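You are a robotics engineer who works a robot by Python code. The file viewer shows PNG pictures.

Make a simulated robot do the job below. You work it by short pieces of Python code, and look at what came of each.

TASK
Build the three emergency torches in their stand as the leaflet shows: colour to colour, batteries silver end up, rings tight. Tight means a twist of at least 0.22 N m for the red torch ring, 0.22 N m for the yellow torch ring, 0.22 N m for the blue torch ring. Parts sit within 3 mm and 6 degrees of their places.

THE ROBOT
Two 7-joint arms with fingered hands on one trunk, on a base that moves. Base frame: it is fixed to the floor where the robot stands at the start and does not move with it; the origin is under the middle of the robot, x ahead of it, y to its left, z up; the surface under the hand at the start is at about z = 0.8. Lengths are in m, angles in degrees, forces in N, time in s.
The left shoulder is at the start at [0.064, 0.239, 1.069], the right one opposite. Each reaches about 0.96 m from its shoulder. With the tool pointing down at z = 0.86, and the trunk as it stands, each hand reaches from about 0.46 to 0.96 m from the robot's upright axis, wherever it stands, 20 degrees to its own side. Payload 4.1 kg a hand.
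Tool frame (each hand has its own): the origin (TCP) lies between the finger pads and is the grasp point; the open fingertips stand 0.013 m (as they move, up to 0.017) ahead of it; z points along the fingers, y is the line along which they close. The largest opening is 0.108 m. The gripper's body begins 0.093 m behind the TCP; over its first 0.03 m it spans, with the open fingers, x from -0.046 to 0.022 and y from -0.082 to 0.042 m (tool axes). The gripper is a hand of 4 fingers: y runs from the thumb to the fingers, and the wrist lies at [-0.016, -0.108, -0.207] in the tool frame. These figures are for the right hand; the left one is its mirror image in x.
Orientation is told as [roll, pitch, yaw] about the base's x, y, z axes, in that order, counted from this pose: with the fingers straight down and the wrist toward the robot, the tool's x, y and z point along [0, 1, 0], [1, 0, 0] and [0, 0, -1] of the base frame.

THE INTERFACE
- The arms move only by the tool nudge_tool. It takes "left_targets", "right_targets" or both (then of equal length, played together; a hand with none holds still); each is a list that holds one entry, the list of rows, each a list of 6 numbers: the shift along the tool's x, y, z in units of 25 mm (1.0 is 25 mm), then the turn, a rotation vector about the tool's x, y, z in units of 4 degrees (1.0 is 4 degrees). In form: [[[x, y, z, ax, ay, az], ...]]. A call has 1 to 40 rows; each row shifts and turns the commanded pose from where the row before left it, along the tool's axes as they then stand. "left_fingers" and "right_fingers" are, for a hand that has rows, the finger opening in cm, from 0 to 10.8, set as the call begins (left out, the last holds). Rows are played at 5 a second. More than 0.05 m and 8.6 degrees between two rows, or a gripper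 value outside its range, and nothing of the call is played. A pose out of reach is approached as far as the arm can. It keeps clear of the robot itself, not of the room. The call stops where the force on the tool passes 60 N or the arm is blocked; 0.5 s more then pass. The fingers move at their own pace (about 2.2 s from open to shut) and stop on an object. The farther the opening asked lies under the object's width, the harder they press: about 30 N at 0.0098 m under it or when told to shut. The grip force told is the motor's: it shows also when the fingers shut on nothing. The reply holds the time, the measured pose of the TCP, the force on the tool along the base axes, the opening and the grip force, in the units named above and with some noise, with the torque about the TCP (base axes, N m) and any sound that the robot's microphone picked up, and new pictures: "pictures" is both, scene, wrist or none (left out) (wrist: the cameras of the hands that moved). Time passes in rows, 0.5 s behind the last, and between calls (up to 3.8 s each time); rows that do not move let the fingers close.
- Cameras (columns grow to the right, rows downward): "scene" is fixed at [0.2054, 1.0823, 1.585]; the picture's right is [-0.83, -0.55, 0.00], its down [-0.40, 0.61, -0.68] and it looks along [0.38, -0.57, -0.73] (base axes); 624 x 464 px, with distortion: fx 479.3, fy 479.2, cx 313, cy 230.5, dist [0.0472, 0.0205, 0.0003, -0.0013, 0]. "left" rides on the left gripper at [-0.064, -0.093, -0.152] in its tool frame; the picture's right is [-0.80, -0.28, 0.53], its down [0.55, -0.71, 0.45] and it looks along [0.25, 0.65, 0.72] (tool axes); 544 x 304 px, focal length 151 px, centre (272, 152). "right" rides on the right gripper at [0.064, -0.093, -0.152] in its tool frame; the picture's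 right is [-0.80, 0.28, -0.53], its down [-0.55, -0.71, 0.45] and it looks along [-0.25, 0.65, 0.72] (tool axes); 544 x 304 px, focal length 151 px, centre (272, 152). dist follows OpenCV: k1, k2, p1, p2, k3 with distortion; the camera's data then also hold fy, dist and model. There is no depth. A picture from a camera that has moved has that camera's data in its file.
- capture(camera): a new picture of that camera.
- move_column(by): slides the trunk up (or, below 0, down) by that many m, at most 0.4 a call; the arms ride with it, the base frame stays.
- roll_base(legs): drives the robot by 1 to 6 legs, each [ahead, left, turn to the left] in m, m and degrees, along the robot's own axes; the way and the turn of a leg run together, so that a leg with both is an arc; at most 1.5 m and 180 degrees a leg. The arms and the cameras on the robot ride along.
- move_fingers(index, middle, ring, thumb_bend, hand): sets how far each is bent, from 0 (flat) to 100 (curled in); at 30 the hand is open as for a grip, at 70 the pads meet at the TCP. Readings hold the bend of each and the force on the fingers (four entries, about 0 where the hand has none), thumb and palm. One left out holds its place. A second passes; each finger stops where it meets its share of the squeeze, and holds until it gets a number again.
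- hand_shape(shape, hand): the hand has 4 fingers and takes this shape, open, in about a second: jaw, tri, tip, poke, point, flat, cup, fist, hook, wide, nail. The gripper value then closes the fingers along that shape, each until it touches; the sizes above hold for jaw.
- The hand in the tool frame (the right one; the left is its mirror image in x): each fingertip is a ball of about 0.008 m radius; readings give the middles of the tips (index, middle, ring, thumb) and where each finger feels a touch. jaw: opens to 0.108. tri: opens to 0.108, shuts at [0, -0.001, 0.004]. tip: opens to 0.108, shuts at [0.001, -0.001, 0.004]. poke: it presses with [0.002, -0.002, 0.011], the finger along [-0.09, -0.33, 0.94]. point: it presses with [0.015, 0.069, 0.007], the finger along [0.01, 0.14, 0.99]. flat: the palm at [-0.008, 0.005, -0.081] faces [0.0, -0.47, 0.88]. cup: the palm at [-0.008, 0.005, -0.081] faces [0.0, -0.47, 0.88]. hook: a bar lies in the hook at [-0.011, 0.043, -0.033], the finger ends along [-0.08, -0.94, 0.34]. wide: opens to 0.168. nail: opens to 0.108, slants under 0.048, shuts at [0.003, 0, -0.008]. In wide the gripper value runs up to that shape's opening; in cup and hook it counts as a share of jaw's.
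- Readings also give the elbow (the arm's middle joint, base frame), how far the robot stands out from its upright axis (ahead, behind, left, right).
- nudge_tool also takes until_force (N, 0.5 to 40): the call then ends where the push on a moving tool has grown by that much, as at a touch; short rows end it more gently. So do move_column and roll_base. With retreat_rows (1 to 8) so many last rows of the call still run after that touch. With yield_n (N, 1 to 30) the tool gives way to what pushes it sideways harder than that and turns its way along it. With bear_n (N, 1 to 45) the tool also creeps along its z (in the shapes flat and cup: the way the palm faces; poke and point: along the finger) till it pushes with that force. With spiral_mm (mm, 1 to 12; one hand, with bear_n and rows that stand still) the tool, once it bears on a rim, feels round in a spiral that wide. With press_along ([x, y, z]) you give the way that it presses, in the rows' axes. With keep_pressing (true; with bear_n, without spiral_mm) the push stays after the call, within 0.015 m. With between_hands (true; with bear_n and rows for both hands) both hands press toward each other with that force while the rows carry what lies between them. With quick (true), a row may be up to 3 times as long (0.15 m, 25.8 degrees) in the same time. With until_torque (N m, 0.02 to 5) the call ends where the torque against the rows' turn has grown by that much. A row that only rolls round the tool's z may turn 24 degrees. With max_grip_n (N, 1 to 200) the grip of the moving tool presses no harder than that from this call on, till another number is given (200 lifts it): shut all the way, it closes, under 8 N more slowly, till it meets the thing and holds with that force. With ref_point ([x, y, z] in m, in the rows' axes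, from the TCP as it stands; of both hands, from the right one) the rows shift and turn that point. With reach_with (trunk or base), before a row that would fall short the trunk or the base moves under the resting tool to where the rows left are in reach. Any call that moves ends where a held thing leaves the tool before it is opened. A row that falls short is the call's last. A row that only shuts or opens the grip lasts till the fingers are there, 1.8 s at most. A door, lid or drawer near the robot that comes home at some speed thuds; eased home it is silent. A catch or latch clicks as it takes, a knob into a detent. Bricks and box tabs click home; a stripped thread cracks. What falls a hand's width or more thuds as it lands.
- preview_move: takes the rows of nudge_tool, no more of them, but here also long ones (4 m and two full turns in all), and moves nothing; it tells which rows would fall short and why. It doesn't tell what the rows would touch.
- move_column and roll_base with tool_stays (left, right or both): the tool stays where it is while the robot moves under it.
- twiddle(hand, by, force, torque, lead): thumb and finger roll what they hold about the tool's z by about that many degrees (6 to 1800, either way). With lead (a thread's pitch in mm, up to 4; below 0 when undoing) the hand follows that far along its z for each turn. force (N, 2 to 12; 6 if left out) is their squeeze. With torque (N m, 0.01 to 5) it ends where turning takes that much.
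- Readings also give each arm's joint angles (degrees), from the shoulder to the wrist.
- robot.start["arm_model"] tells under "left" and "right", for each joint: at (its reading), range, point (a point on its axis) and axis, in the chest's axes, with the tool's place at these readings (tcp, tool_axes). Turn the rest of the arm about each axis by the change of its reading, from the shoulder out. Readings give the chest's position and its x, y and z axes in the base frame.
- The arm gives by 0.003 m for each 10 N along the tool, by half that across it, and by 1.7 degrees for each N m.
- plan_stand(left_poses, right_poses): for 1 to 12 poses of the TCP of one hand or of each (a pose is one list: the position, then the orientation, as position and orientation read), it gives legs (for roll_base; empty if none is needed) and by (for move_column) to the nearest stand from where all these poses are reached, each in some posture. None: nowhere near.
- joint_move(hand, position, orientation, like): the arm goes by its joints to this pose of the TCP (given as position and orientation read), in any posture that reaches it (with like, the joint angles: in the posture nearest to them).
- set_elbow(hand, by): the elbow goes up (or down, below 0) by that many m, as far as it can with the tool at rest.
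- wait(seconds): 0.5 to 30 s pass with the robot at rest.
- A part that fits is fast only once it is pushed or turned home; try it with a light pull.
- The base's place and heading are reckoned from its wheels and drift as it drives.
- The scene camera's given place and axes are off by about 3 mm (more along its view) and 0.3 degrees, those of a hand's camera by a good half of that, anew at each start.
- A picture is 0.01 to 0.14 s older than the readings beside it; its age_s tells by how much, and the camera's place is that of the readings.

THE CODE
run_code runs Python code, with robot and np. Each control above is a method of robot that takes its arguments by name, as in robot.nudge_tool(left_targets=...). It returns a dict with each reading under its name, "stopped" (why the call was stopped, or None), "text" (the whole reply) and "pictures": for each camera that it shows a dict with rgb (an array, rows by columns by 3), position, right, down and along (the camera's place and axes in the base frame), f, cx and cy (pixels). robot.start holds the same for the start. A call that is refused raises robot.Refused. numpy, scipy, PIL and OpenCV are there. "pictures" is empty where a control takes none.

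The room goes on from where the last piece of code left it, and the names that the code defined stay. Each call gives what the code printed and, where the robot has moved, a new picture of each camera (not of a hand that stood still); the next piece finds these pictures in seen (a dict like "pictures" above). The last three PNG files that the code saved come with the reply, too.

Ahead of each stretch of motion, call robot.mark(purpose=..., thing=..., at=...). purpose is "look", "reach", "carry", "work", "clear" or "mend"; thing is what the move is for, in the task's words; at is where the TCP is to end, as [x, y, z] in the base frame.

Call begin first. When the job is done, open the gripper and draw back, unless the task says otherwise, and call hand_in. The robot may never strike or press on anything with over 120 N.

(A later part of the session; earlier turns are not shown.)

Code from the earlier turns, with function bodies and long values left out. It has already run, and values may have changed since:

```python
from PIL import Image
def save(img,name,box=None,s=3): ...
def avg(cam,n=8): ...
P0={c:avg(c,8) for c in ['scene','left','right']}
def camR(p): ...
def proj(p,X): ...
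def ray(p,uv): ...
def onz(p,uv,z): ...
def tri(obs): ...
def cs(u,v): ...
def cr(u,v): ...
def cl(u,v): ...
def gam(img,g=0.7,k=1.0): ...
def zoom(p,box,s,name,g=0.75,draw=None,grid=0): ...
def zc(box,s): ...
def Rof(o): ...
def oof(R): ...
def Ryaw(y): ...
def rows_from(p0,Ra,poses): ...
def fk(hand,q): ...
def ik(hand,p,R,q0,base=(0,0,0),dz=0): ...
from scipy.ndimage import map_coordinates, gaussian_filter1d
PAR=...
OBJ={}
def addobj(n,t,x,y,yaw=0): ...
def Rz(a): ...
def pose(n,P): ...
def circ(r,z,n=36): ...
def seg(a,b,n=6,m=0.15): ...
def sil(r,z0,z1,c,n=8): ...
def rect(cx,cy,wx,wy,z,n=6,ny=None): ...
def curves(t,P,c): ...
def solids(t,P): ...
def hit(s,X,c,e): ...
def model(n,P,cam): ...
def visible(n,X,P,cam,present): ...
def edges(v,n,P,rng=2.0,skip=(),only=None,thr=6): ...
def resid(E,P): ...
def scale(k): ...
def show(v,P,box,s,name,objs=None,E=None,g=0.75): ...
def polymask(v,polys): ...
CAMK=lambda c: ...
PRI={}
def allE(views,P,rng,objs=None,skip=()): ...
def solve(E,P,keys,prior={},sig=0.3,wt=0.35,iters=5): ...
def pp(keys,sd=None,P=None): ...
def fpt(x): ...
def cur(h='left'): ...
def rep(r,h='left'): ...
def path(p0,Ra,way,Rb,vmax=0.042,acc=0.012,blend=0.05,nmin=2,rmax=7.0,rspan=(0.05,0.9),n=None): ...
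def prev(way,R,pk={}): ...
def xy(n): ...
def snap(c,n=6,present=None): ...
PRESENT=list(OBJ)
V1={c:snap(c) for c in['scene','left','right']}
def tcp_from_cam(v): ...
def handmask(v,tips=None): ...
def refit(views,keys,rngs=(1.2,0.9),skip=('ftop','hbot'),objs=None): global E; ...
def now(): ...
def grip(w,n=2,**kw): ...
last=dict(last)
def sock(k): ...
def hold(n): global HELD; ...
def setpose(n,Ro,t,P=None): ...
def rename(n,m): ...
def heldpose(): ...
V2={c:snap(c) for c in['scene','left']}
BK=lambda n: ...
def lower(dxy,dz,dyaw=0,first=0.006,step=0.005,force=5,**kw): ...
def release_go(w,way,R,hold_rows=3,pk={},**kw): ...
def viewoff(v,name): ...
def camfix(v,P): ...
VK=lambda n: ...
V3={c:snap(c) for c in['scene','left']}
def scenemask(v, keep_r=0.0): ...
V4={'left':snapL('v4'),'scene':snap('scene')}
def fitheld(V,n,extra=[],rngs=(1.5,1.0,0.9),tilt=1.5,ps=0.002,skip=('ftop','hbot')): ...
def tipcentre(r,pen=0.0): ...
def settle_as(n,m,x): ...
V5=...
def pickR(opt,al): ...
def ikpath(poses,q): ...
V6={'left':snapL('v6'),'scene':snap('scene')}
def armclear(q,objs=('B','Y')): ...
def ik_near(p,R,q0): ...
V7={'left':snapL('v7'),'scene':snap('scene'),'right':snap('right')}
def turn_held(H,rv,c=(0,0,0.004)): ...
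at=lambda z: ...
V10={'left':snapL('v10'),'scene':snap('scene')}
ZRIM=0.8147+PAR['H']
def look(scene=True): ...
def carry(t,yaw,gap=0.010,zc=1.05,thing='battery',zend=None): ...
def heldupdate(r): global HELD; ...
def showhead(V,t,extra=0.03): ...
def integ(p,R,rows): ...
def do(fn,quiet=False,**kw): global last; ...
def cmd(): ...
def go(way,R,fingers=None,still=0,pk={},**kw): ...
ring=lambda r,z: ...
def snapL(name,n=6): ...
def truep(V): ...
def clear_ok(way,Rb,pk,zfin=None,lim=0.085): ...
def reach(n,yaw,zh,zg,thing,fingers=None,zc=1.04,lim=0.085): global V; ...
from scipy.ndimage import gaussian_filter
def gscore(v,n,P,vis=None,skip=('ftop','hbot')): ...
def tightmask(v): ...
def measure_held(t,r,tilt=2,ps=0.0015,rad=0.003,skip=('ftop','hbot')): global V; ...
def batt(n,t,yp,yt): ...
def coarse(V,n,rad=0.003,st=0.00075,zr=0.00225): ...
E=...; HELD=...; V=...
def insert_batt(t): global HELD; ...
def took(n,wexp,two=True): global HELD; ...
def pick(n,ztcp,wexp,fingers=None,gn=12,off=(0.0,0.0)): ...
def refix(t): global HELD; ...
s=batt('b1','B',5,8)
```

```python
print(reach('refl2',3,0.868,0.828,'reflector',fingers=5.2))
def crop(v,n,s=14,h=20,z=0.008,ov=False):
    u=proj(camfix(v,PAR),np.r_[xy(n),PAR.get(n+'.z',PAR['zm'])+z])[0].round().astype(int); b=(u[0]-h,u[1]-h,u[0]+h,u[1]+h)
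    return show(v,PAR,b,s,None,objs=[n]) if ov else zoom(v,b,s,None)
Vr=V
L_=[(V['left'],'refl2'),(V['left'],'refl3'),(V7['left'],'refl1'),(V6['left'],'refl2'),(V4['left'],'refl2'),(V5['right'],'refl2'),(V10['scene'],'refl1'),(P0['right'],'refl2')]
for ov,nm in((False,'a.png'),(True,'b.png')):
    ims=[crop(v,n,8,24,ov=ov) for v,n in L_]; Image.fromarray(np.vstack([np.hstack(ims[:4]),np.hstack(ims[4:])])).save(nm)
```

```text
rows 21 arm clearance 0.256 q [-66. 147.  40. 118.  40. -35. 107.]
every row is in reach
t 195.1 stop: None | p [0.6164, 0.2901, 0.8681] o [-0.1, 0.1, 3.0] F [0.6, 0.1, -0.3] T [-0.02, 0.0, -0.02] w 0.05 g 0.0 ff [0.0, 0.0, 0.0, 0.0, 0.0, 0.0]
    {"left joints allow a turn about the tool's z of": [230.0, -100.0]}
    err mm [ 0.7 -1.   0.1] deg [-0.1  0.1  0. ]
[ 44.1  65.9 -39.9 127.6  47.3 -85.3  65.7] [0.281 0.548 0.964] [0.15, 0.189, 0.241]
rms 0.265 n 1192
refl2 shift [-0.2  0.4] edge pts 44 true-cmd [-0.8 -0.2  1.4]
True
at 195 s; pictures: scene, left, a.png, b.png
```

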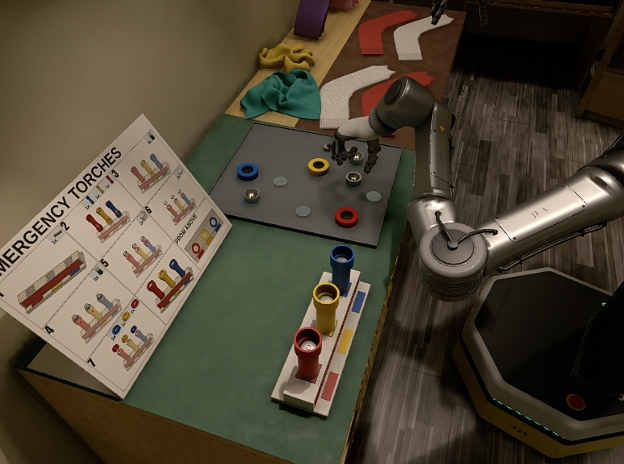

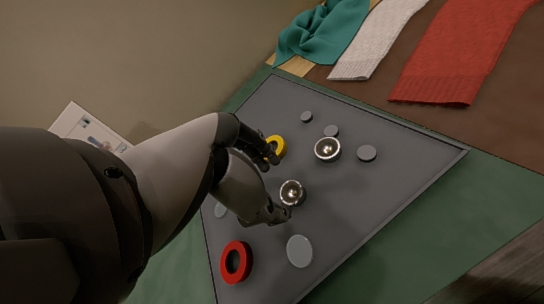

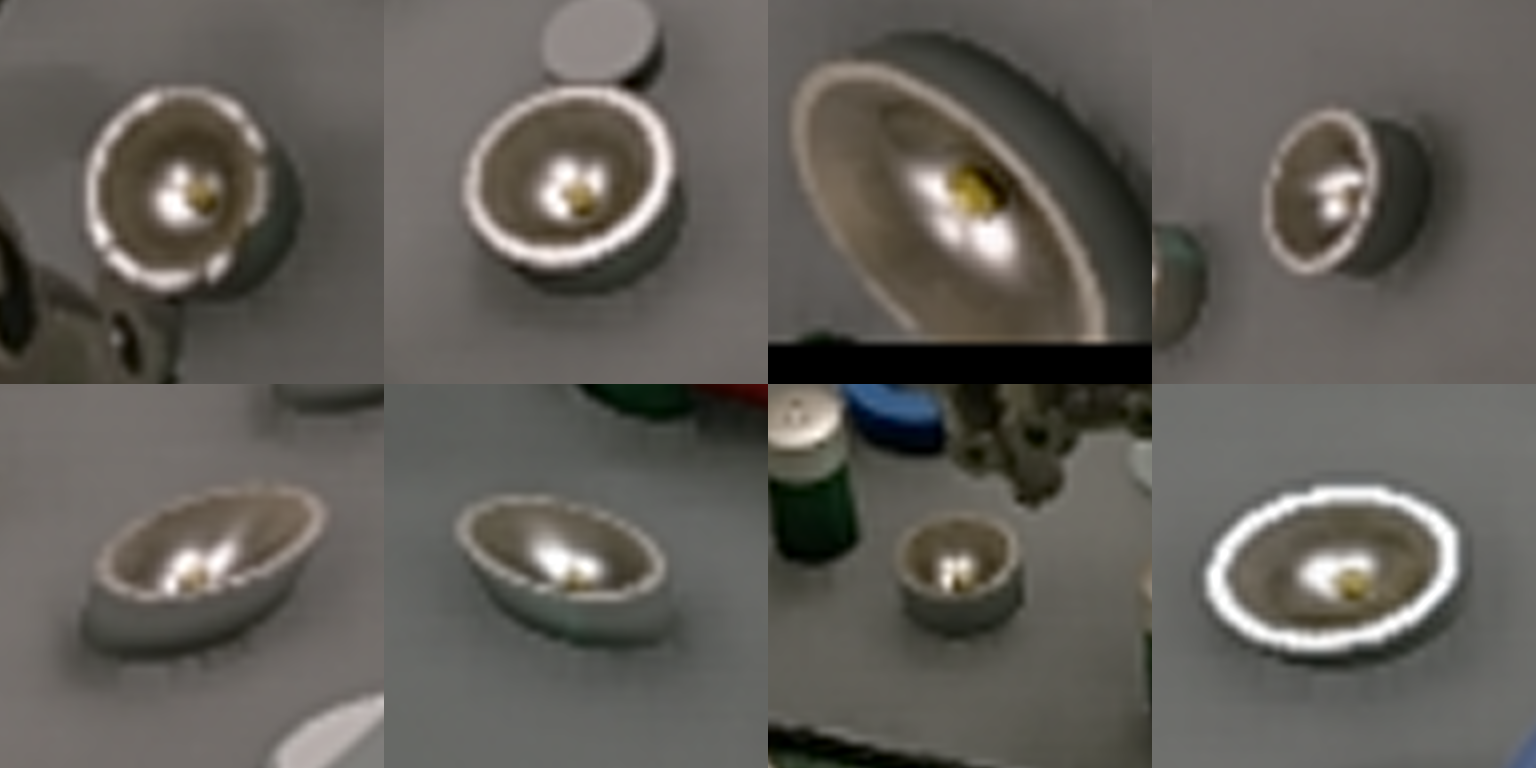

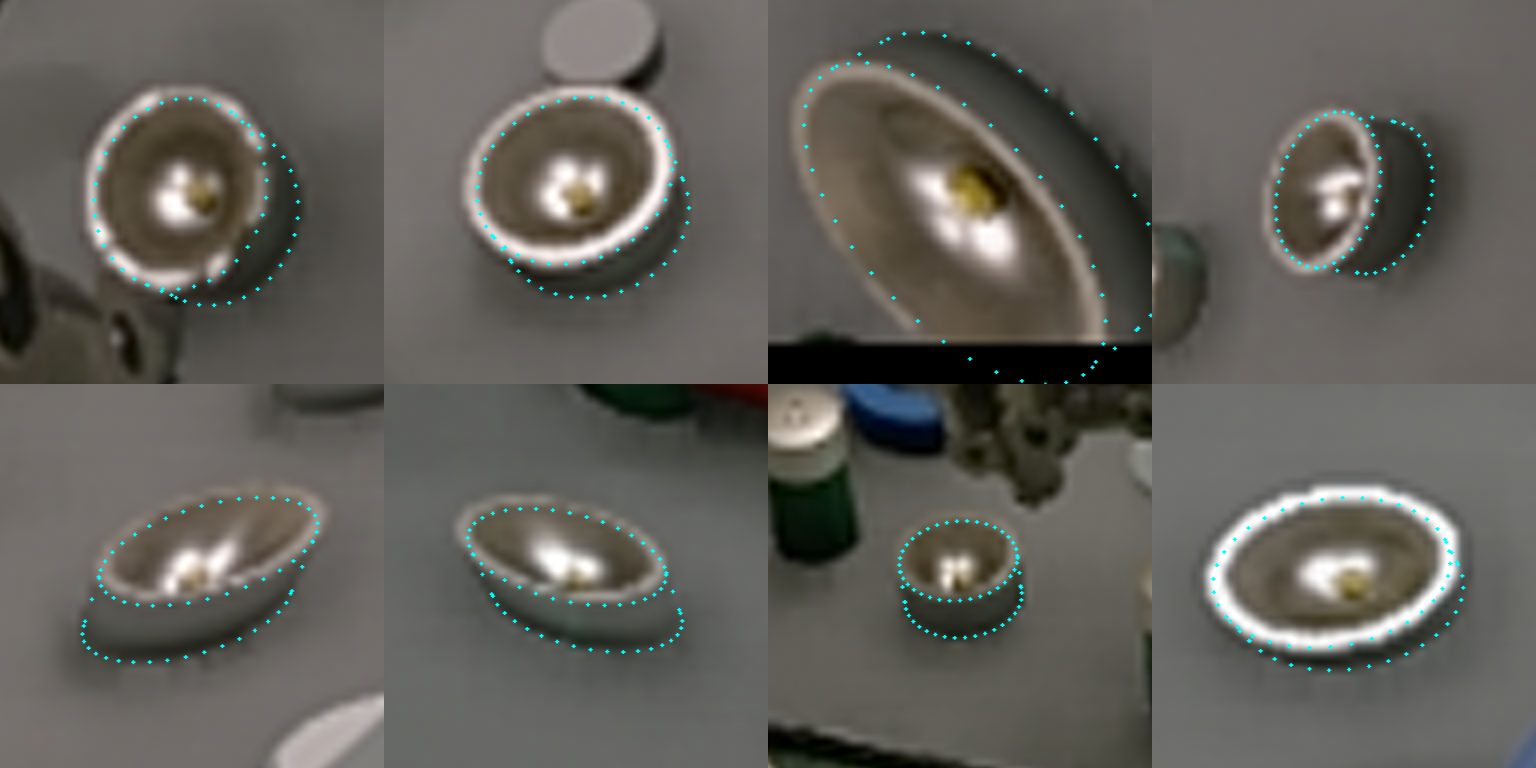

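```python
_curves0=curves
PAR['rq']=0.0163; PAR['hr']=0.016; PAR['rr']=0.017
def curves(t,P,c):
    if t!='refl': return _curves0(t,P,c)
    o=[('ridge',circ(P['rq'],P['hr'],48)),('bot',circ(P['rr'],0))]
    return np.concatenate([[k]*len(s[0]) for k,s in o]),np.concatenate([s[0] for k,s in o]),np.concatenate([s[1] for k,s in o])
def edges(v,n,P,rng=2.0,skip=(),only=None,thr=6):
    cam=camfix(v,P); tags,X,T=model(n,P,cam)
    ok=visible(n,X,P,cam,v['present'])&((X-cam['position'])@cam['along']>0.03)
    uv=proj(cam,X); tt=proj(cam,X+T*1e-4)-uv; tt/=np.linalg.norm(tt,axis=1)[:,None]+1e-12; nn=np.stack([-tt[:,1],tt[:,0]],1)
    h,w=v['rgb'].shape[:2]; ok&=(uv[:,0]>3)&(uv[:,0]<w-4)&(uv[:,1]>3)&(uv[:,1]<h-4)
    ok&=~np.isin(tags,list(skip))
    if 'mask' in v: ok&=~v['mask'][np.clip(np.nan_to_num(uv[:,1]).round(),0,h-1).astype(int),np.clip(np.nan_to_num(uv[:,0]).round(),0,w-1).astype(int)]
    idx=np.where(ok)[0]
    if len(idx)==0: return None
    s=np.arange(-rng-2.5,rng+2.51,0.1); pr=0
    if '_sp' not in v:
        from scipy.ndimage import spline_filter
        v['_sp']=[spline_filter(v['rgb'][...,c].astype(float),3) for c in range(3)]
    for dt in(-0.6,0,0.6):
        Q=uv[idx,None,:]+s[None,:,None]*nn[idx,None,:]+dt*tt[idx,None,:]
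        pr=pr+np.stack([map_coordinates(v['_sp'][c],[Q[...,1],Q[...,0]],order=3,prefilter=False,mode='nearest') for c in range(3)],-1)/3
    g=np.linalg.norm(gaussian_filter1d(pr,3,axis=1,order=1),axis=2)*10
    rd=tags[idx]=='ridge'
    if rd.any():
        l=pr[rd].mean(2); g[rd]=np.maximum(gaussian_filter1d(l,5,axis=1)-gaussian_filter1d(l,11,axis=1),0)*3
    pk=(g>np.roll(g,1,1))&(g>=np.roll(g,-1,1))&(np.abs(s)<=rng)[None]
    sc=np.where(pk,g*np.exp(-0.5*(s/(0.6*rng))**2),0); j=sc.argmax(1); gm=g[np.arange(len(idx)),j]; good=(sc.max(1)>0)&(gm>thr)
    idx=idx[good]; m=uv[idx]+s[j[good],None]*nn[idx]
    return dict(v=v,n=n,idx=idx,m=m,nn=nn[idx],w=np.clip(gm[good]/30,0.3,1),tags=tags[idx])
_gscore0=gscore
def gscore(v,n,P,vis=None,skip=('ftop','hbot')):
    if OBJ[n]!='refl': return _gscore0(v,n,P,vis,skip)
    if '_d' not in v:
        l=v['rgb'].astype(float).mean(2); v['_d']=gaussian_filter(l,0.5)-gaussian_filter(l,1.4)
    if vis is None: vis=_gscore0(v,n,P,None,('bot',))[1]
    cam=camfix(v,P); uv=proj(cam,model(n,P,cam)[1][vis]); a=map_coordinates(v['_d'],[uv[:,1],uv[:,0]],order=1,mode='nearest')
    return (np.sign(a)*np.sqrt(np.abs(a))).sum(),vis
RV=[Vr['left'],Vr['scene'],V7['left'],V6['left'],V4['left'],V10['left'],V10['scene'],P0['right'],V3['left'],V2['left'],V1['scene']]
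for k in('hr','rr','rq'): PRI.pop(k,None)
for k in('refl2.x','refl2.y'): PRI.pop(k,None)
rk=[n+'.'+k for n in('refl1','refl2','refl3') for k in 'xy']+['hr','rr','rq']
sd=refit(RV,rk,(1.5,1,0.9),objs=['refl1','refl2','refl3']); pp(rk,sd)
ims=[crop(v,n,8,24,ov=True) for v,n in L_]; Image.fromarray(np.vstack([np.hstack(ims[:4]),np.hstack(ims[4:])])).save('a.png')
```

```text
rms 0.177 n 1593
refl1.x=785.53±0.14, refl1.y=473.40±0.12, refl2.x=616.07±0.11, refl2.y=291.15±0.12, refl3.x=651.29±0.13, refl3.y=216.48±0.14, hr=16.91±0.12, rr=17.62±0.10, rq=16.81±0.06
at 195 s; pictures: a.png
```

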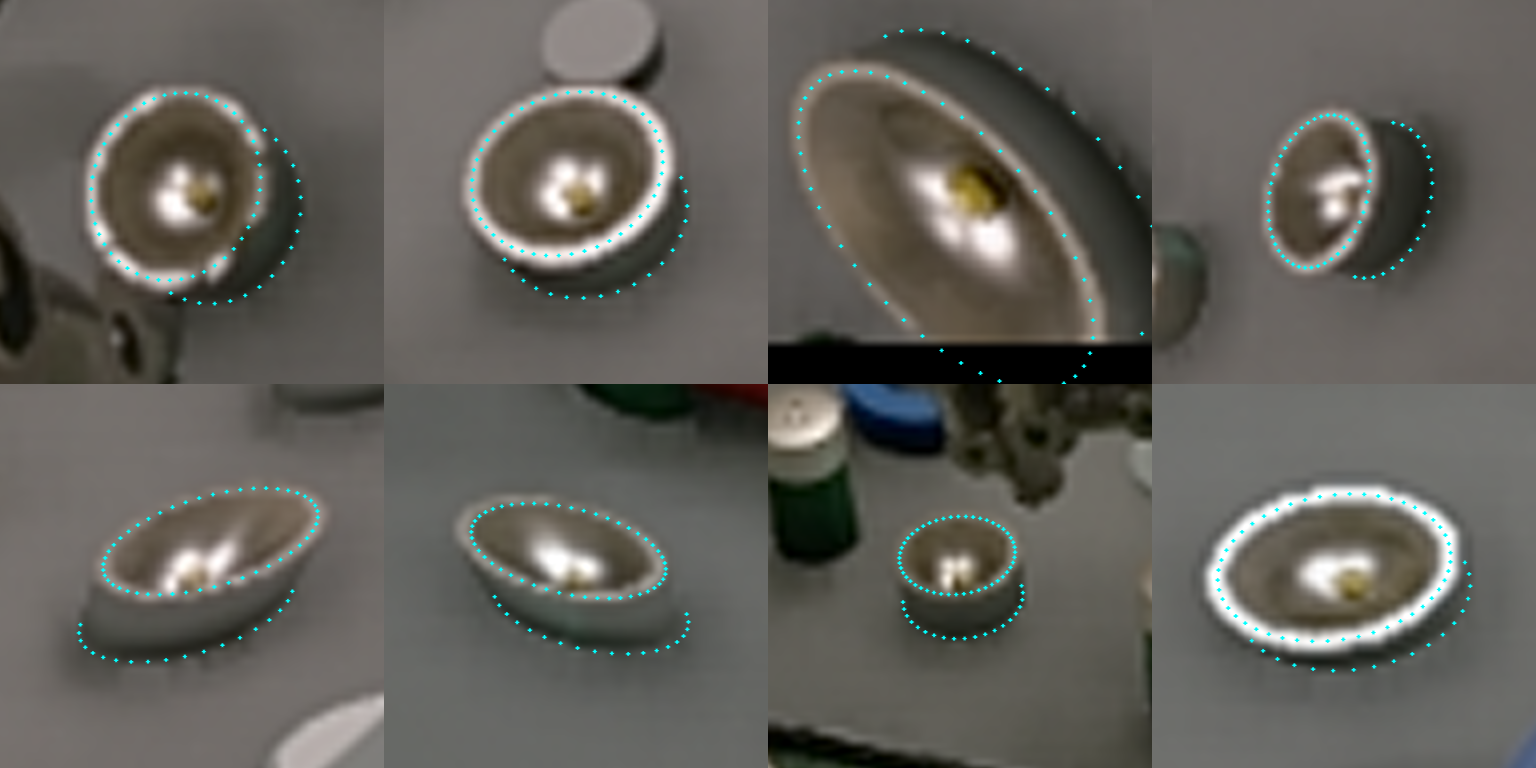

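```python
if pick('refl2',0.8283,0.035,gn=10) and carry('R',20,gap=0.007,zc=1.03,thing='reflector',zend=0.955):
    measure_held('R',0.0175,tilt=1.5,skip=('ftop','hbot')); n=HELD[0]; print('offset',(xy(n)-xy('R'))*1000,'above rim',(PAR[n+'.z']-ZRIM)*1000,'servo',(truep(V)-cmd()[0])*1000)
```

```text
t 197.1 stop: None | p [0.6164, 0.2917, 0.8288] o [0.0, 0.1, 3.0] F [-0.2, 0.3, -0.2] T [0.01, -0.02, -0.02] w 0.05 g 0.0 ff [0.0, 0.0, 0.0, 0.0, 0.0, 0.0]
    {"left joints allow a turn about the tool's z of": [230.0, -100.0]}
    err mm [0.3 0.5 0.5] deg [-0.   0.1  0. ]
t 198.8 stop: None | p [0.6163, 0.2917, 0.8287] o [0.0, 0.1, 3.0] F [-0.2, 0.9, -0.5] T [0.04, -0.01, 0.0] w 0.0279 g 7.1 ff [4.5, 2.9, 0.1, 0.1, 7.0, 0.0]
    {'left_mean force': [0.09, -0.11, -0.09], 'left_touch': [[-0.0084, 0.0162, 0.0044], [0.0065, 0.014, 0.0042], None, [0.0002, -0.0178, 0.0028]], "left joints allow a turn about the tool's z of": [230.0, -100.0]}
    err mm [0.1 0.4 0.2] deg [-0.   0.1  0. ]
tips [[-0.009, 0.0214, 0.0047], [0.0099, 0.0197, 0.0041], [0.0264, -0.0074, -0.0643], [0.0006, -0.0238, 0.0042]] centre [-0.0015 -0.0006  0.0233]
every row is in reach
t 205.5 stop: None | p [0.4212, 0.7751, 0.968] o [-0.2, 0.1, 20.0] F [0.5, 0.5, -0.7] T [-0.02, 0.0, 0.0] w 0.0268 g 7.2 ff [4.6, 2.5, 0.0, 0.0, 6.7, 0.0]
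    {'left_mean force': [0.04, -0.05, -0.07], 'left_touch': [[-0.008, 0.0175, 0.0046], [0.0077, 0.0145, 0.004], None, [-0.001, -0.0184, 0.0027]], "left joints allow a turn about the tool's z of": [90.0, -140.0]}
    err mm [-0.4 -1.5 -1. ] deg [-0.2  0.   0. ]
tip centre [-0.0023 -0.0004  0.023 ]
rms 0.223 n 1167
[[279.1, 167.6], [268.5, 175.5], [283.2, 202.2]]
coarse [(170, [1.5, -0.0, 0.0]), (167, [0.7, -0.0, 0.8]), (167, [1.5, -0.0, 0.8])] at 0: 136
pred refl2h.x=423.73, refl2h.y=773.16, refl2h.z=950.26, refl2h.ax=-0.19, refl2h.ay=-0.07
rms 0.213 n 1228
refl2h.x=423.40±0.45, refl2h.y=773.37±0.37, refl2h.z=950.35±0.50, refl2h.ax=0.11±1.04, refl2h.ay=-0.07±1.24, v27.x=0.50±0.20, v27.y=0.86±0.19, v27.z=-0.21±0.28, v27.rx=0.05±0.05, v27.ry=0.05±0.04, v27.rz=0.05±0.03, R.x=421.60±0.24, R.y=774.81±0.27
offset [ 1.8044 -1.4368] above rim 6.6054874497101235 servo [ 0.4269 -0.6521 -0.2147]
at 206 s; pictures: scene, left, a.png, b.png
```

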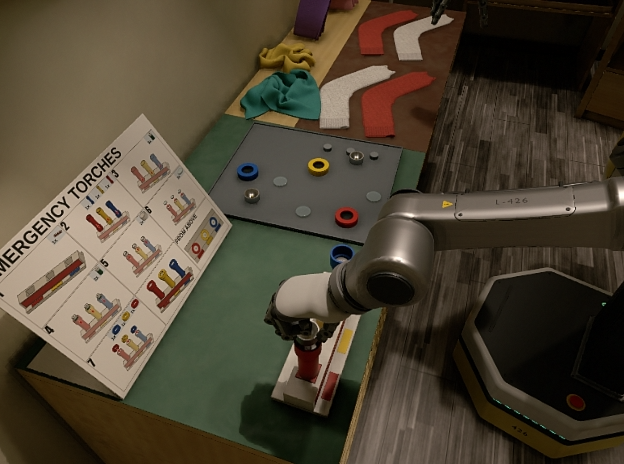

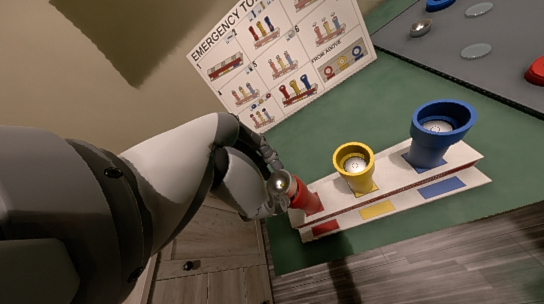

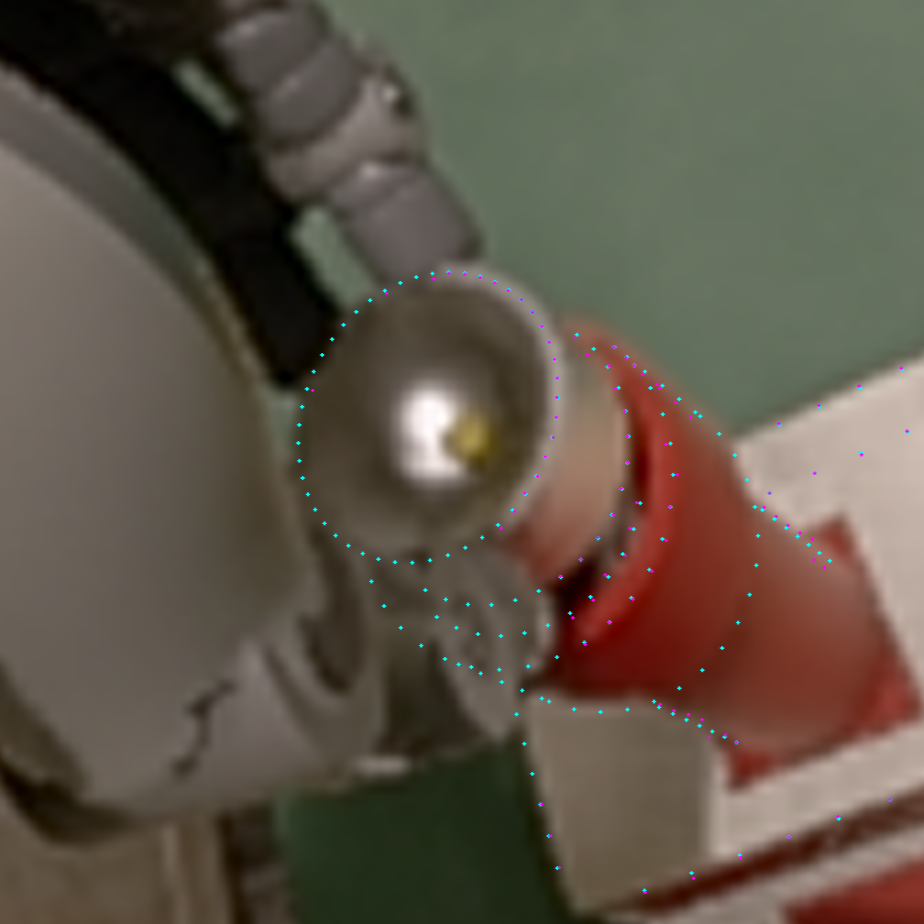

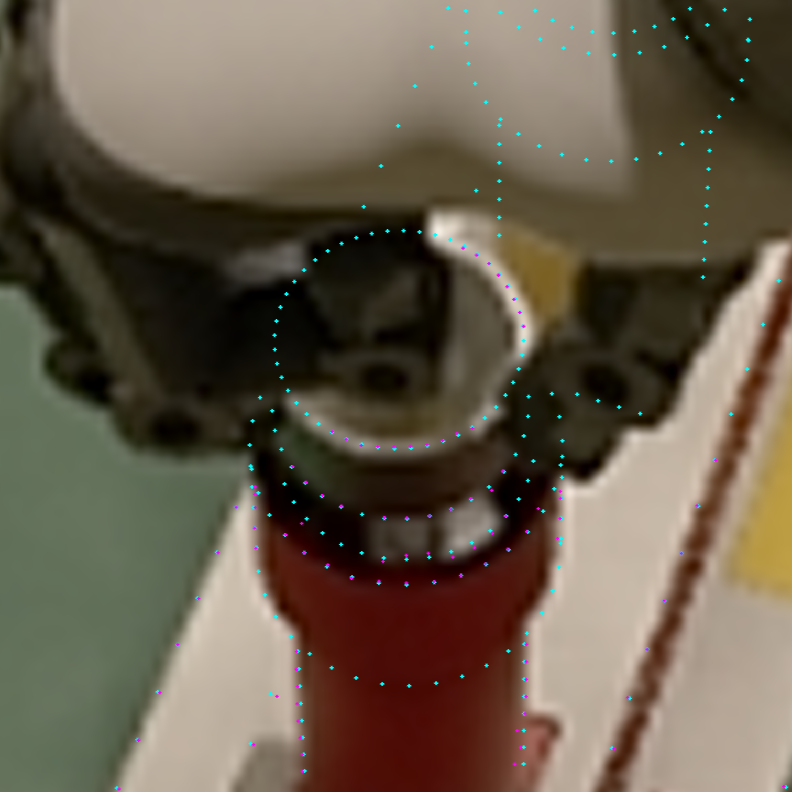

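```python
def seat(t,extra=0.007,force=2.5,k=0.4):
    n=HELD[0]; d=xy(t)-xy(n)+k*(truep(V)-cmd()[0])[:2]; gap=PAR[n+'.z']-ZRIM; p,R=cur()
    zs=[-(gap-0.003)*0.5,-(gap-0.003),-(gap-0.002)]+list(np.arange(-gap,-gap-extra-1e-4,-0.002))
    ps=[(p+np.r_[d,z],R) for z in zs]; r=do('nudge_tool',left_targets=[rows_from(p,R,ps)],until_force=force)
    dep=(p[2]-cur()[0][2])-gap; print('asked',(d*1000).round(1),'moved',((cur()[0]-p)*1000).round(1),'depth mm',round(dep*1000,1)); return dep
dep=seat('R',extra=0.008)
measure_held('R',0.0175,rad=0.0015); n=HELD[0]; print('offset',(xy(n)-xy('R'))*1000,'above rim',(PAR[n+'.z']-ZRIM)*1000)
```

```text
t 207.4 stop: None | p [0.4221, 0.7776, 0.9544] o [-0.2, 0.1, 20.0] F [0.4, 0.1, 0.3] T [0.0, 0.02, 0.02] w 0.0275 g 7.2 ff [4.6, 3.5, 0.1, 0.0, 6.9, 0.0]
    {'left_touch': [[-0.0072, 0.0173, 0.0042], [0.0071, 0.0146, 0.0055], None, [-0.0009, -0.018, 0.0026]], "left joints allow a turn about the tool's z of": [90.0, -140.0]}
    err mm [2.3 0.3 0.3] deg [-0.2  0.   0. ]
asked [-1.6  1.2] moved [  0.9   2.5 -13.6] depth mm 7.0
tip centre [-0.0023 -0.0004  0.023 ]
rms 0.234 n 1122
[[278.6, 166.6], [268.1, 174.5], [282.6, 200.7]]
coarse [(200, [1.5, 0.0, 0.0]), (196, [1.5, 0.0, -0.7]), (194, [1.5, 0.0, 0.8])] at 0: 164
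pred refl2h.x=423.00, refl2h.y=775.47, refl2h.z=936.74, refl2h.ax=-0.19, refl2h.ay=-0.07
rms 0.222 n 1162
refl2h.x=422.94±0.63, refl2h.y=775.52±0.57, refl2h.z=936.43±0.58, refl2h.ax=0.24±1.45, refl2h.ay=0.11±1.64, v28.x=-1.55±0.20, v28.y=0.31±0.18, v28.z=0.20±0.26, v28.rx=-0.04±0.05, v28.ry=-0.00±0.04, v28.rz=0.02±0.03, R.x=421.90±0.27, R.y=775.14±0.29
offset [1.0449 0.3865] above rim -7.3153905795309
at 207 s; pictures: scene, left, a.png, b.png
```

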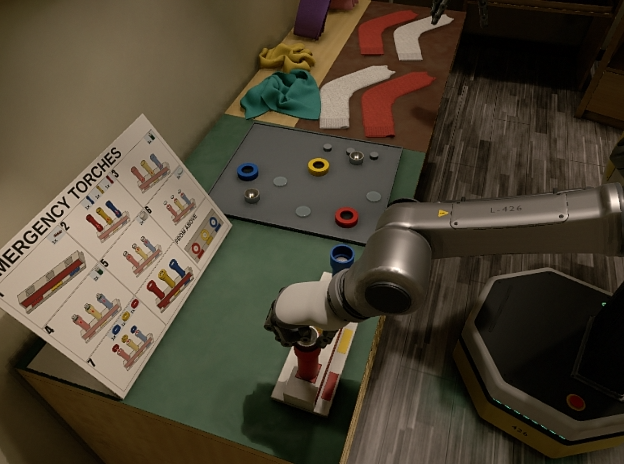

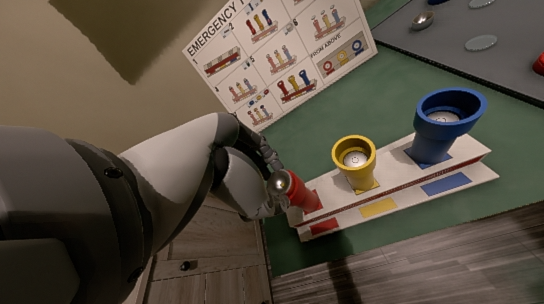

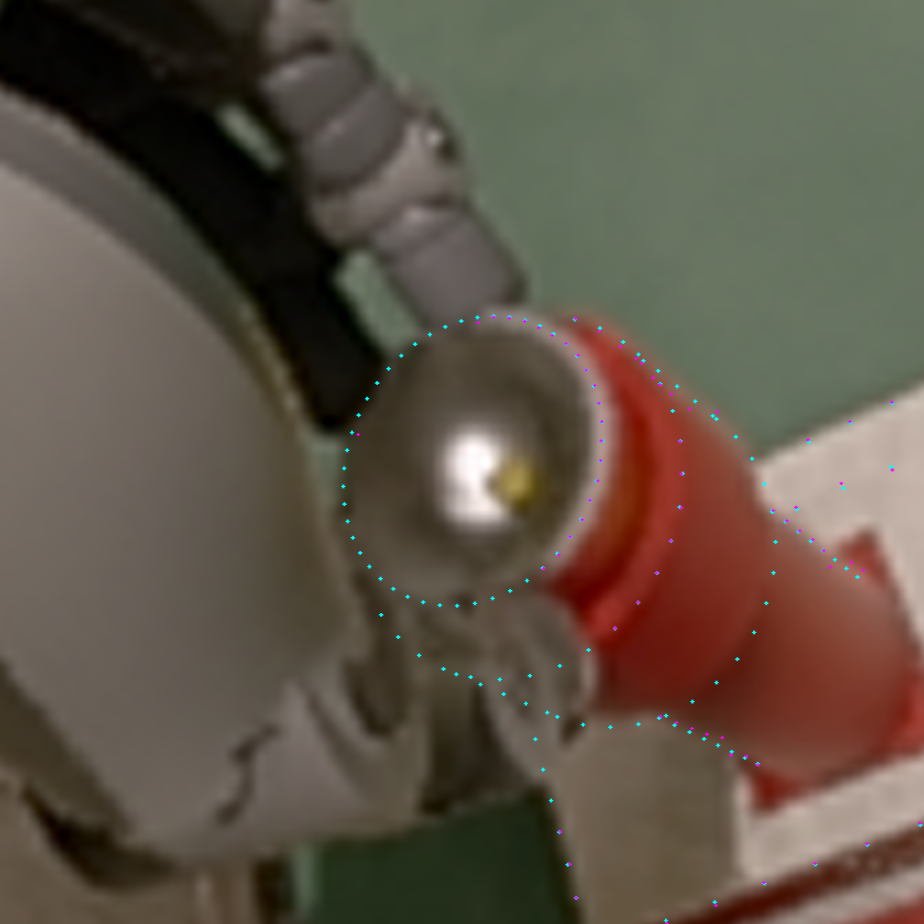

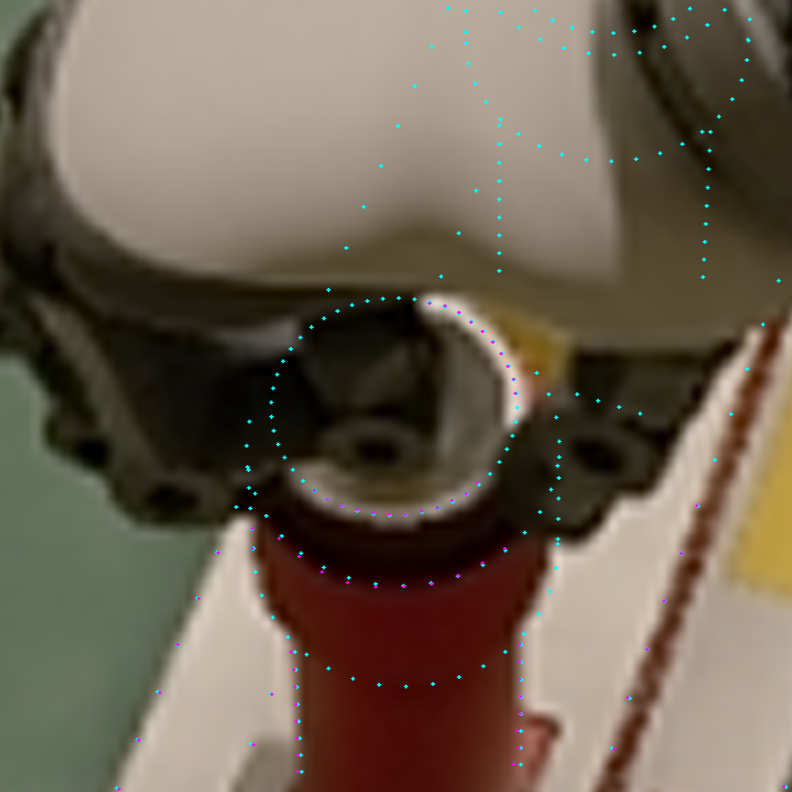

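```python
def check_in(n,t,z):
    global V
    setpose(n,np.eye(3),np.r_[xy(t),z]); V=look(); name=V['left']['name']
    refit(list(V.values()),VK(name),(1.8,1.0),objs=[m for m in PRESENT if m!=n])
    return V
def let_go_refl(t):
    global HELD,E
    n=HELD[0]; robot.mark(purpose='clear',thing='reflector',at=[float(v) for v in cur()[0]+[0,0,0.05]])
    grip(5.2,n=1); HELD=None; PRESENT.remove(n)
    V=check_in(n,t,ZRIM-0.0215); E=[]
    for k,nm,h in(('left','a.png',26),('scene','b.png',22)):
        cam=camfix(V[k],PAR); c=xy(t); u=proj(cam,np.r_[c,ZRIM])[0].round().astype(int)
        rg=lambda r,z:np.array([[c[0]+r*np.cos(a),c[1]+r*np.sin(a),z] for a in np.linspace(0,6.283,60)])
        zoom(cam,(u[0]-h,u[1]-h,u[0]+h,u[1]+h),16,nm,draw=[(rg(0.0168,ZRIM-0.005),(0,255,0))])
let_go_refl('R')
```

```text
t 209.1 stop: None | p [0.4199, 0.7778, 0.9536] o [-0.3, 0.1, 20.0] F [0.0, 0.1, -0.1] T [0.0, -0.01, -0.01] w 0.0516 g 0.0 ff [0.1, 0.0, 0.1, 0.0, 0.0, 0.0]
    {'left_mean force': [-0.08, 0.03, 0.65], "left joints allow a turn about the tool's z of": [90.0, -140.0]}
    err mm [-0.6  0.4 -0.6] deg [-0.2 -0.   0. ]
rms 0.242 n 1186
at 209 s; pictures: scene, left, a.png, b.png
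```

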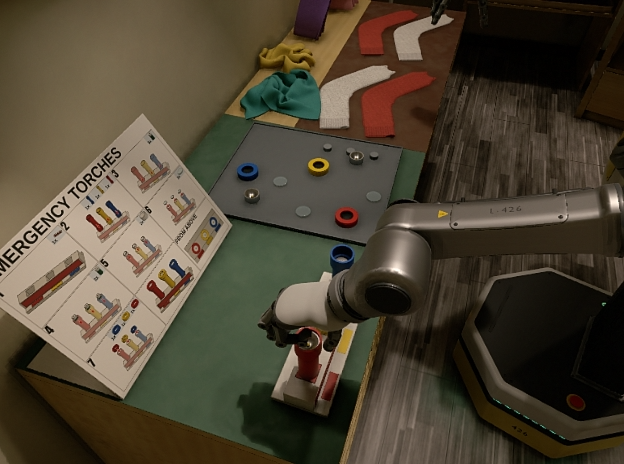

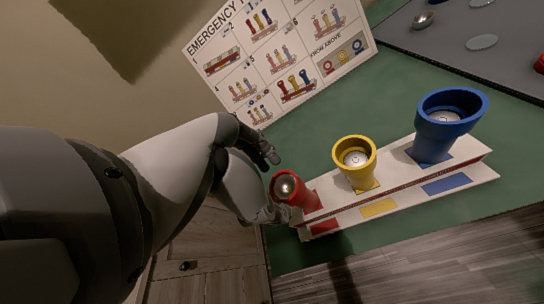

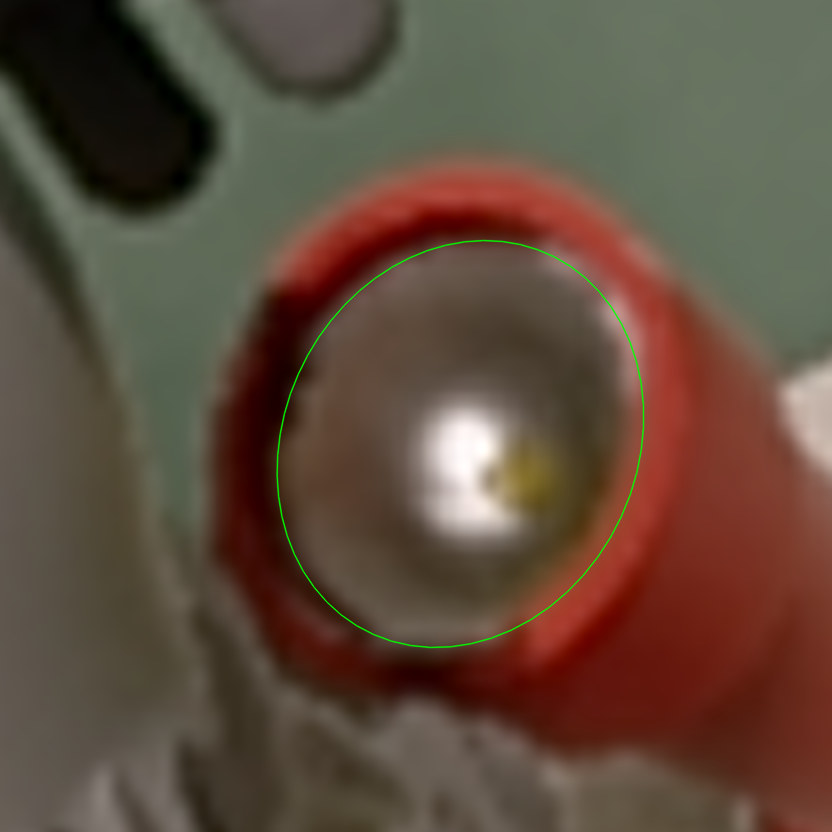

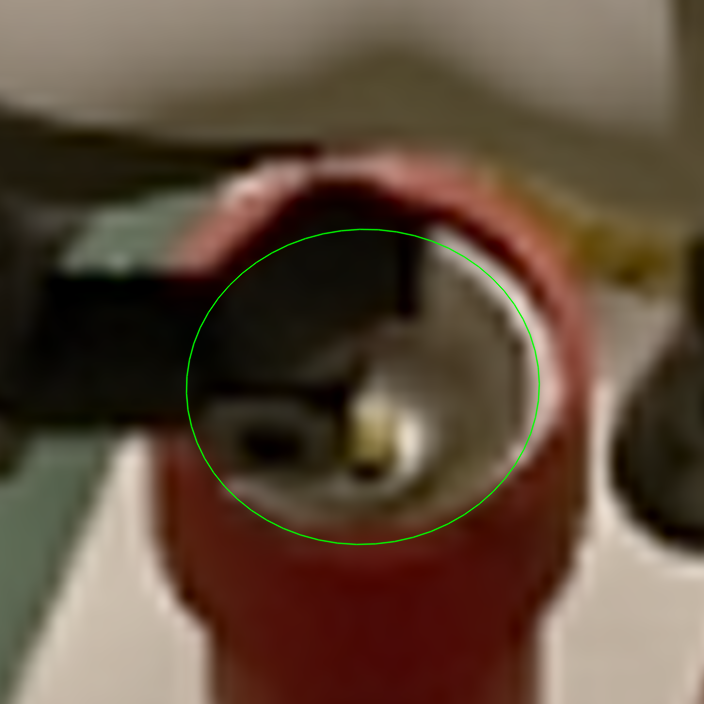

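```python
def refl(n,t,yp,yt):
    if not reach(n,yp,0.868,0.828,'reflector',fingers=5.2,zc=1.02): return 'reach'
    if not pick(n,0.8283,0.035,gn=10): return 'pick'
    if not carry(t,yt,gap=0.007,zc=1.02,thing='reflector',zend=0.955): return 'carry'
    measure_held(t,0.0175,tilt=1.5); n=HELD[0]; print('offset',(xy(n)-xy(t))*1000,'above rim',(PAR[n+'.z']-ZRIM)*1000)
    if np.linalg.norm(xy(n)-xy(t))>0.004: return 'far'
    dep=seat(t,extra=0.0075)
    if dep<0.004: return 'on rim'
    let_go_refl(t); return 'ok'
print(refl('refl1','Y',22,14))
```

```text
rows 24 arm clearance 0.111 q [ 58.  62. -56.  79.  52. -64.  56.]
every row is in reach
t 214.2 stop: None | p [0.7851, 0.4721, 0.8674] o [0.2, -0.1, 22.0] F [0.3, -0.4, -0.4] T [-0.01, 0.0, -0.01] w 0.0508 g 0.2 ff [0.1, 0.0, 0.1, 0.1, 0.1, 0.0]
    {"left joints allow a turn about the tool's z of": [70.0, -80.0]}
    err mm [-0.4 -1.3 -0.6] deg [ 0.2 -0.   0. ]
[ 56.1  60.6 -45.   80.7  49.3 -72.5  51.8] [0.345 0.509 0.993] [0.103, 0.176, 0.255]
rms 0.25 n 846
refl1 shift [ 0.  -0.1] edge pts 44 true-cmd [-0.5 -0.3  0.2]
t 215.7 stop: None | p [0.786, 0.4729, 0.8288] o [0.2, -0.2, 22.0] F [0.4, 0.3, 0.3] T [-0.01, -0.03, 0.01] w 0.0508 g 0.1 ff [0.1, 0.1, 0.0, 0.0, 0.0, 0.0]
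    {"left joints allow a turn about the tool's z of": [70.0, -80.0]}
    err mm [ 0.4 -0.4  0.5] deg [ 0.3 -0.1  0. ]
t 217.4 stop: None | p [0.7841, 0.4731, 0.8263] o [0.2, -0.2, 22.0] F [-0.5, -0.4, 0.0] T [0.02, -0.01, -0.03] w 0.0275 g 7.2 ff [4.9, 2.9, 0.0, 0.1, 7.7, 0.1]
    {'left_mean force': [-0.05, 0.05, 0.19], 'left_touch': [[-0.0072, 0.0164, 0.0046], [0.0067, 0.0156, 0.0036], None, [0.001, -0.0173, 0.0024]], "left joints allow a turn about the tool's z of": [70.0, -80.0]}
    err mm [-1.6 -0.1 -2.1] deg [ 0.2 -0.1  0. ]
tips [[-0.0109, 0.0214, 0.0044], [0.009, 0.0208, 0.0031], [0.0276, -0.0078, -0.0645], [0.0016, -0.0231, 0.003]] centre [-0.0016  0.      0.0233]
every row is in reach
t 222.7 stop: None | p [0.4443, 0.6894, 0.9657] o [0.2, 0.0, 14.2] F [0.4, 0.2, 0.1] T [-0.01, 0.0, 0.01] w 0.0274 g 9.8 ff [6.9, 3.9, 0.0, 0.0, 10.3, 0.0]
    {'left_mean force': [-0.16, 0.44, -0.58], 'left_touch': [[-0.0075, 0.0166, 0.0038], [0.0063, 0.016, 0.0042], None, [0.0015, -0.0184, 0.0035]], "left joints allow a turn about the tool's z of": [120.0, -180.0]}
    err mm [ 0.7  0.5 -0.9] deg [0.2 0.  0.2]
tip centre [-0.0004 -0.0002  0.023 ]
rms 0.24 n 1248
[[280.0, 167.6], [267.4, 174.5], [282.4, 201.5]]
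coarse [(123, [0.7, -0.8, -2.2]), (117, [-0.0, -0.8, -2.2]), (115, [0.7, -0.8, -1.5])] at 0: 99
pred refl1h.x=444.60, refl1h.y=689.37, refl1h.z=948.35, refl1h.ax=-0.05, refl1h.ay=0.19
rms 0.234 n 1302
refl1h.x=445.27±0.55, refl1h.y=689.17±0.43, refl1h.z=947.81±0.60, refl1h.ax=0.23±1.24, refl1h.ay=0.34±1.32, v31.x=-0.76±0.20, v31.y=0.48±0.23, v31.z=0.11±0.25, v31.rx=0.02±0.04, v31.ry=-0.00±0.04, v31.rz=-0.03±0.02, Y.x=444.16±0.22, Y.y=687.53±0.22
offset [1.112  1.6395] above rim 4.066687810870162
t 224.7 stop: stopped in row 7 (left hand): the force on the tool changed by as much as was asked; the commanded pose now lies on the row's line, as far along as the tool got | p [0.4429, 0.6896, 0.9596] o [0.2, 0.0, 14.2] F [0.3, 0.9, 2.4] T [-0.04, 0.04, 0.0] w 0.0275 g 10.3 ff [6.7, 4.5, 0.0, 0.0, 10.6, 0.1]
    {'left_touch': [[-0.0078, 0.0162, 0.0041], [0.007, 0.015, 0.0035], None, [0.001, -0.0175, 0.0034]], "left joints allow a turn about the tool's z of": [120.0, 0.0]}
asked [-1.1 -1. ] moved [-1.4  0.2 -6.1] depth mm 2.0
on rim
at 225 s; pictures: scene, left, a.png, b.png
```

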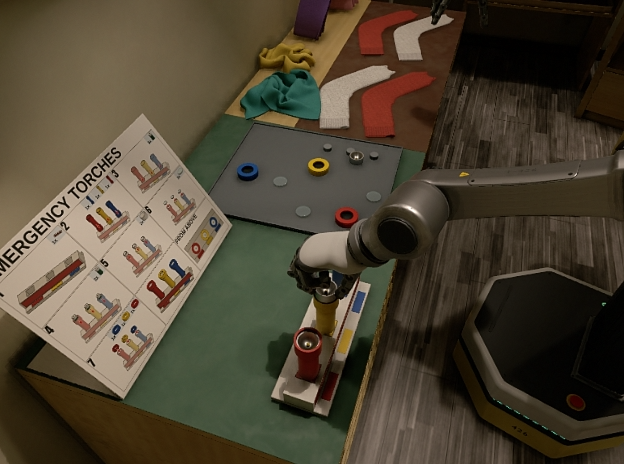

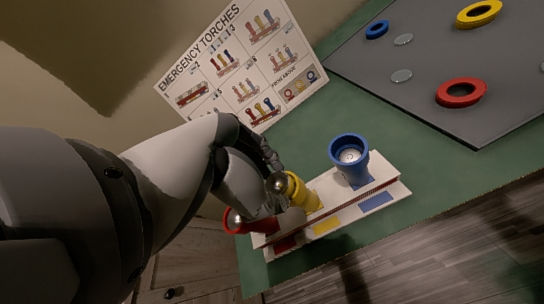

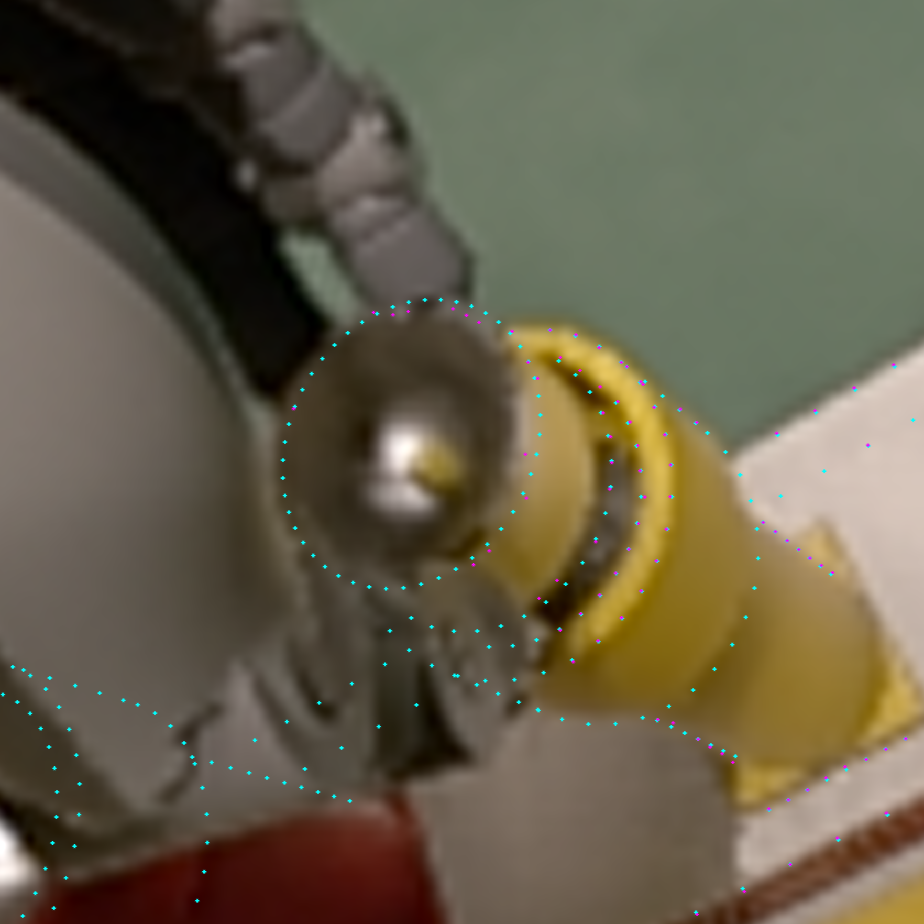

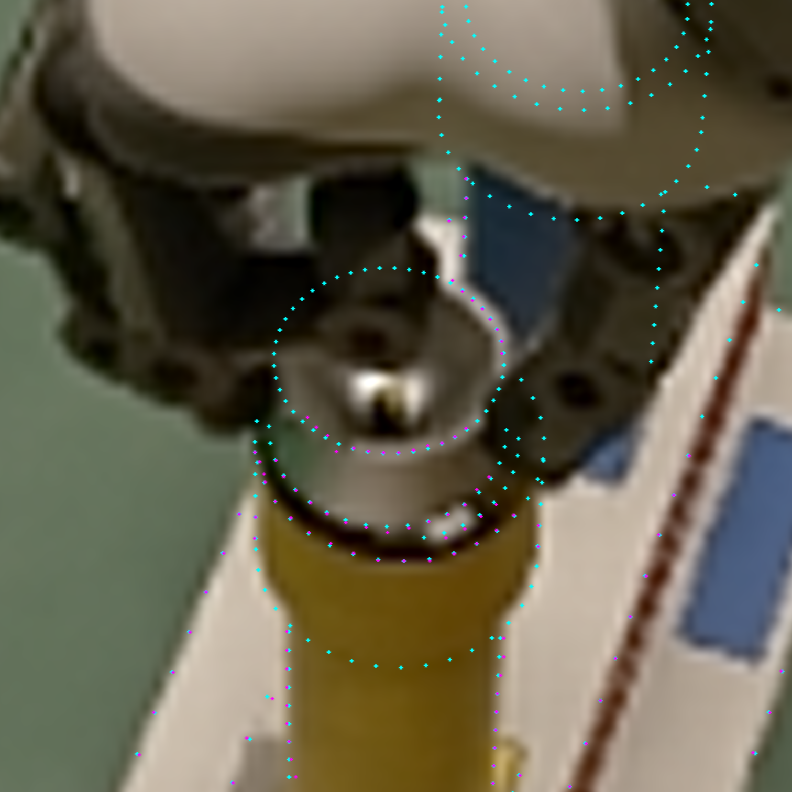

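```python
def ledpix(v,n,hl=0.005,rad=4):
    cam=camfix(v,PAR); R,t=pose(n,PAR); u=proj(cam,t+R[:,2]*hl)[0]; im=v['rgb'].astype(float)
    yy,xx=np.mgrid[:im.shape[0],:im.shape[1]]; y=(im[...,0]+im[...,1])/2-im[...,2]
    for it in range(3):
        m=np.hypot(xx-u[0],yy-u[1])<rad; w=np.maximum(y-0.5*(y[m].max()+np.median(y[m])),0)*m; u=np.array([(w*xx).sum(),(w*yy).sum()])/w.sum()
    return u
for v,n in[(Vr['left'],'refl2'),(Vr['left'],'refl3'),(V7['left'],'refl1'),(P0['right'],'refl2'),(V3['left'],'refl3')]:
    u=ledpix(v,n); o,d=ray(camfix(v,PAR),u); c=xy(n); s=((c-o[:2])@d[:2])/(d[:2]@d[:2]); X=o+s*d; print(n,u.round(1),((X[2]-PAR['zm'])*1000).round(1),((X[:2]-c)*1000).round(1))
Vh=V; n=HELD[0]; th=truep(Vh); u=ledpix(Vh['left'],n); print('hover LED',u,proj(camfix(Vh['left'],PAR),pose(n,PAR)[1]+[0,0,0.005]))
```

```text
refl2 [293.5 192.7] 6.4 [ 0.5 -0.7]
refl3 [328.1 150.1] 6.4 [-0.  -0.4]
refl1 [406.8 285. ] 7.1 [0.  0.2]
refl2 [105.8 168.5] 5.8 [ 0.3 -0.1]
refl3 [384.5 302.7] 3.5 [0.2 0.2]
hover LED [280.1745 184.8493] [[282.0109 185.2267]]
at 225 s; pictures: none, as the robot has not moved
```

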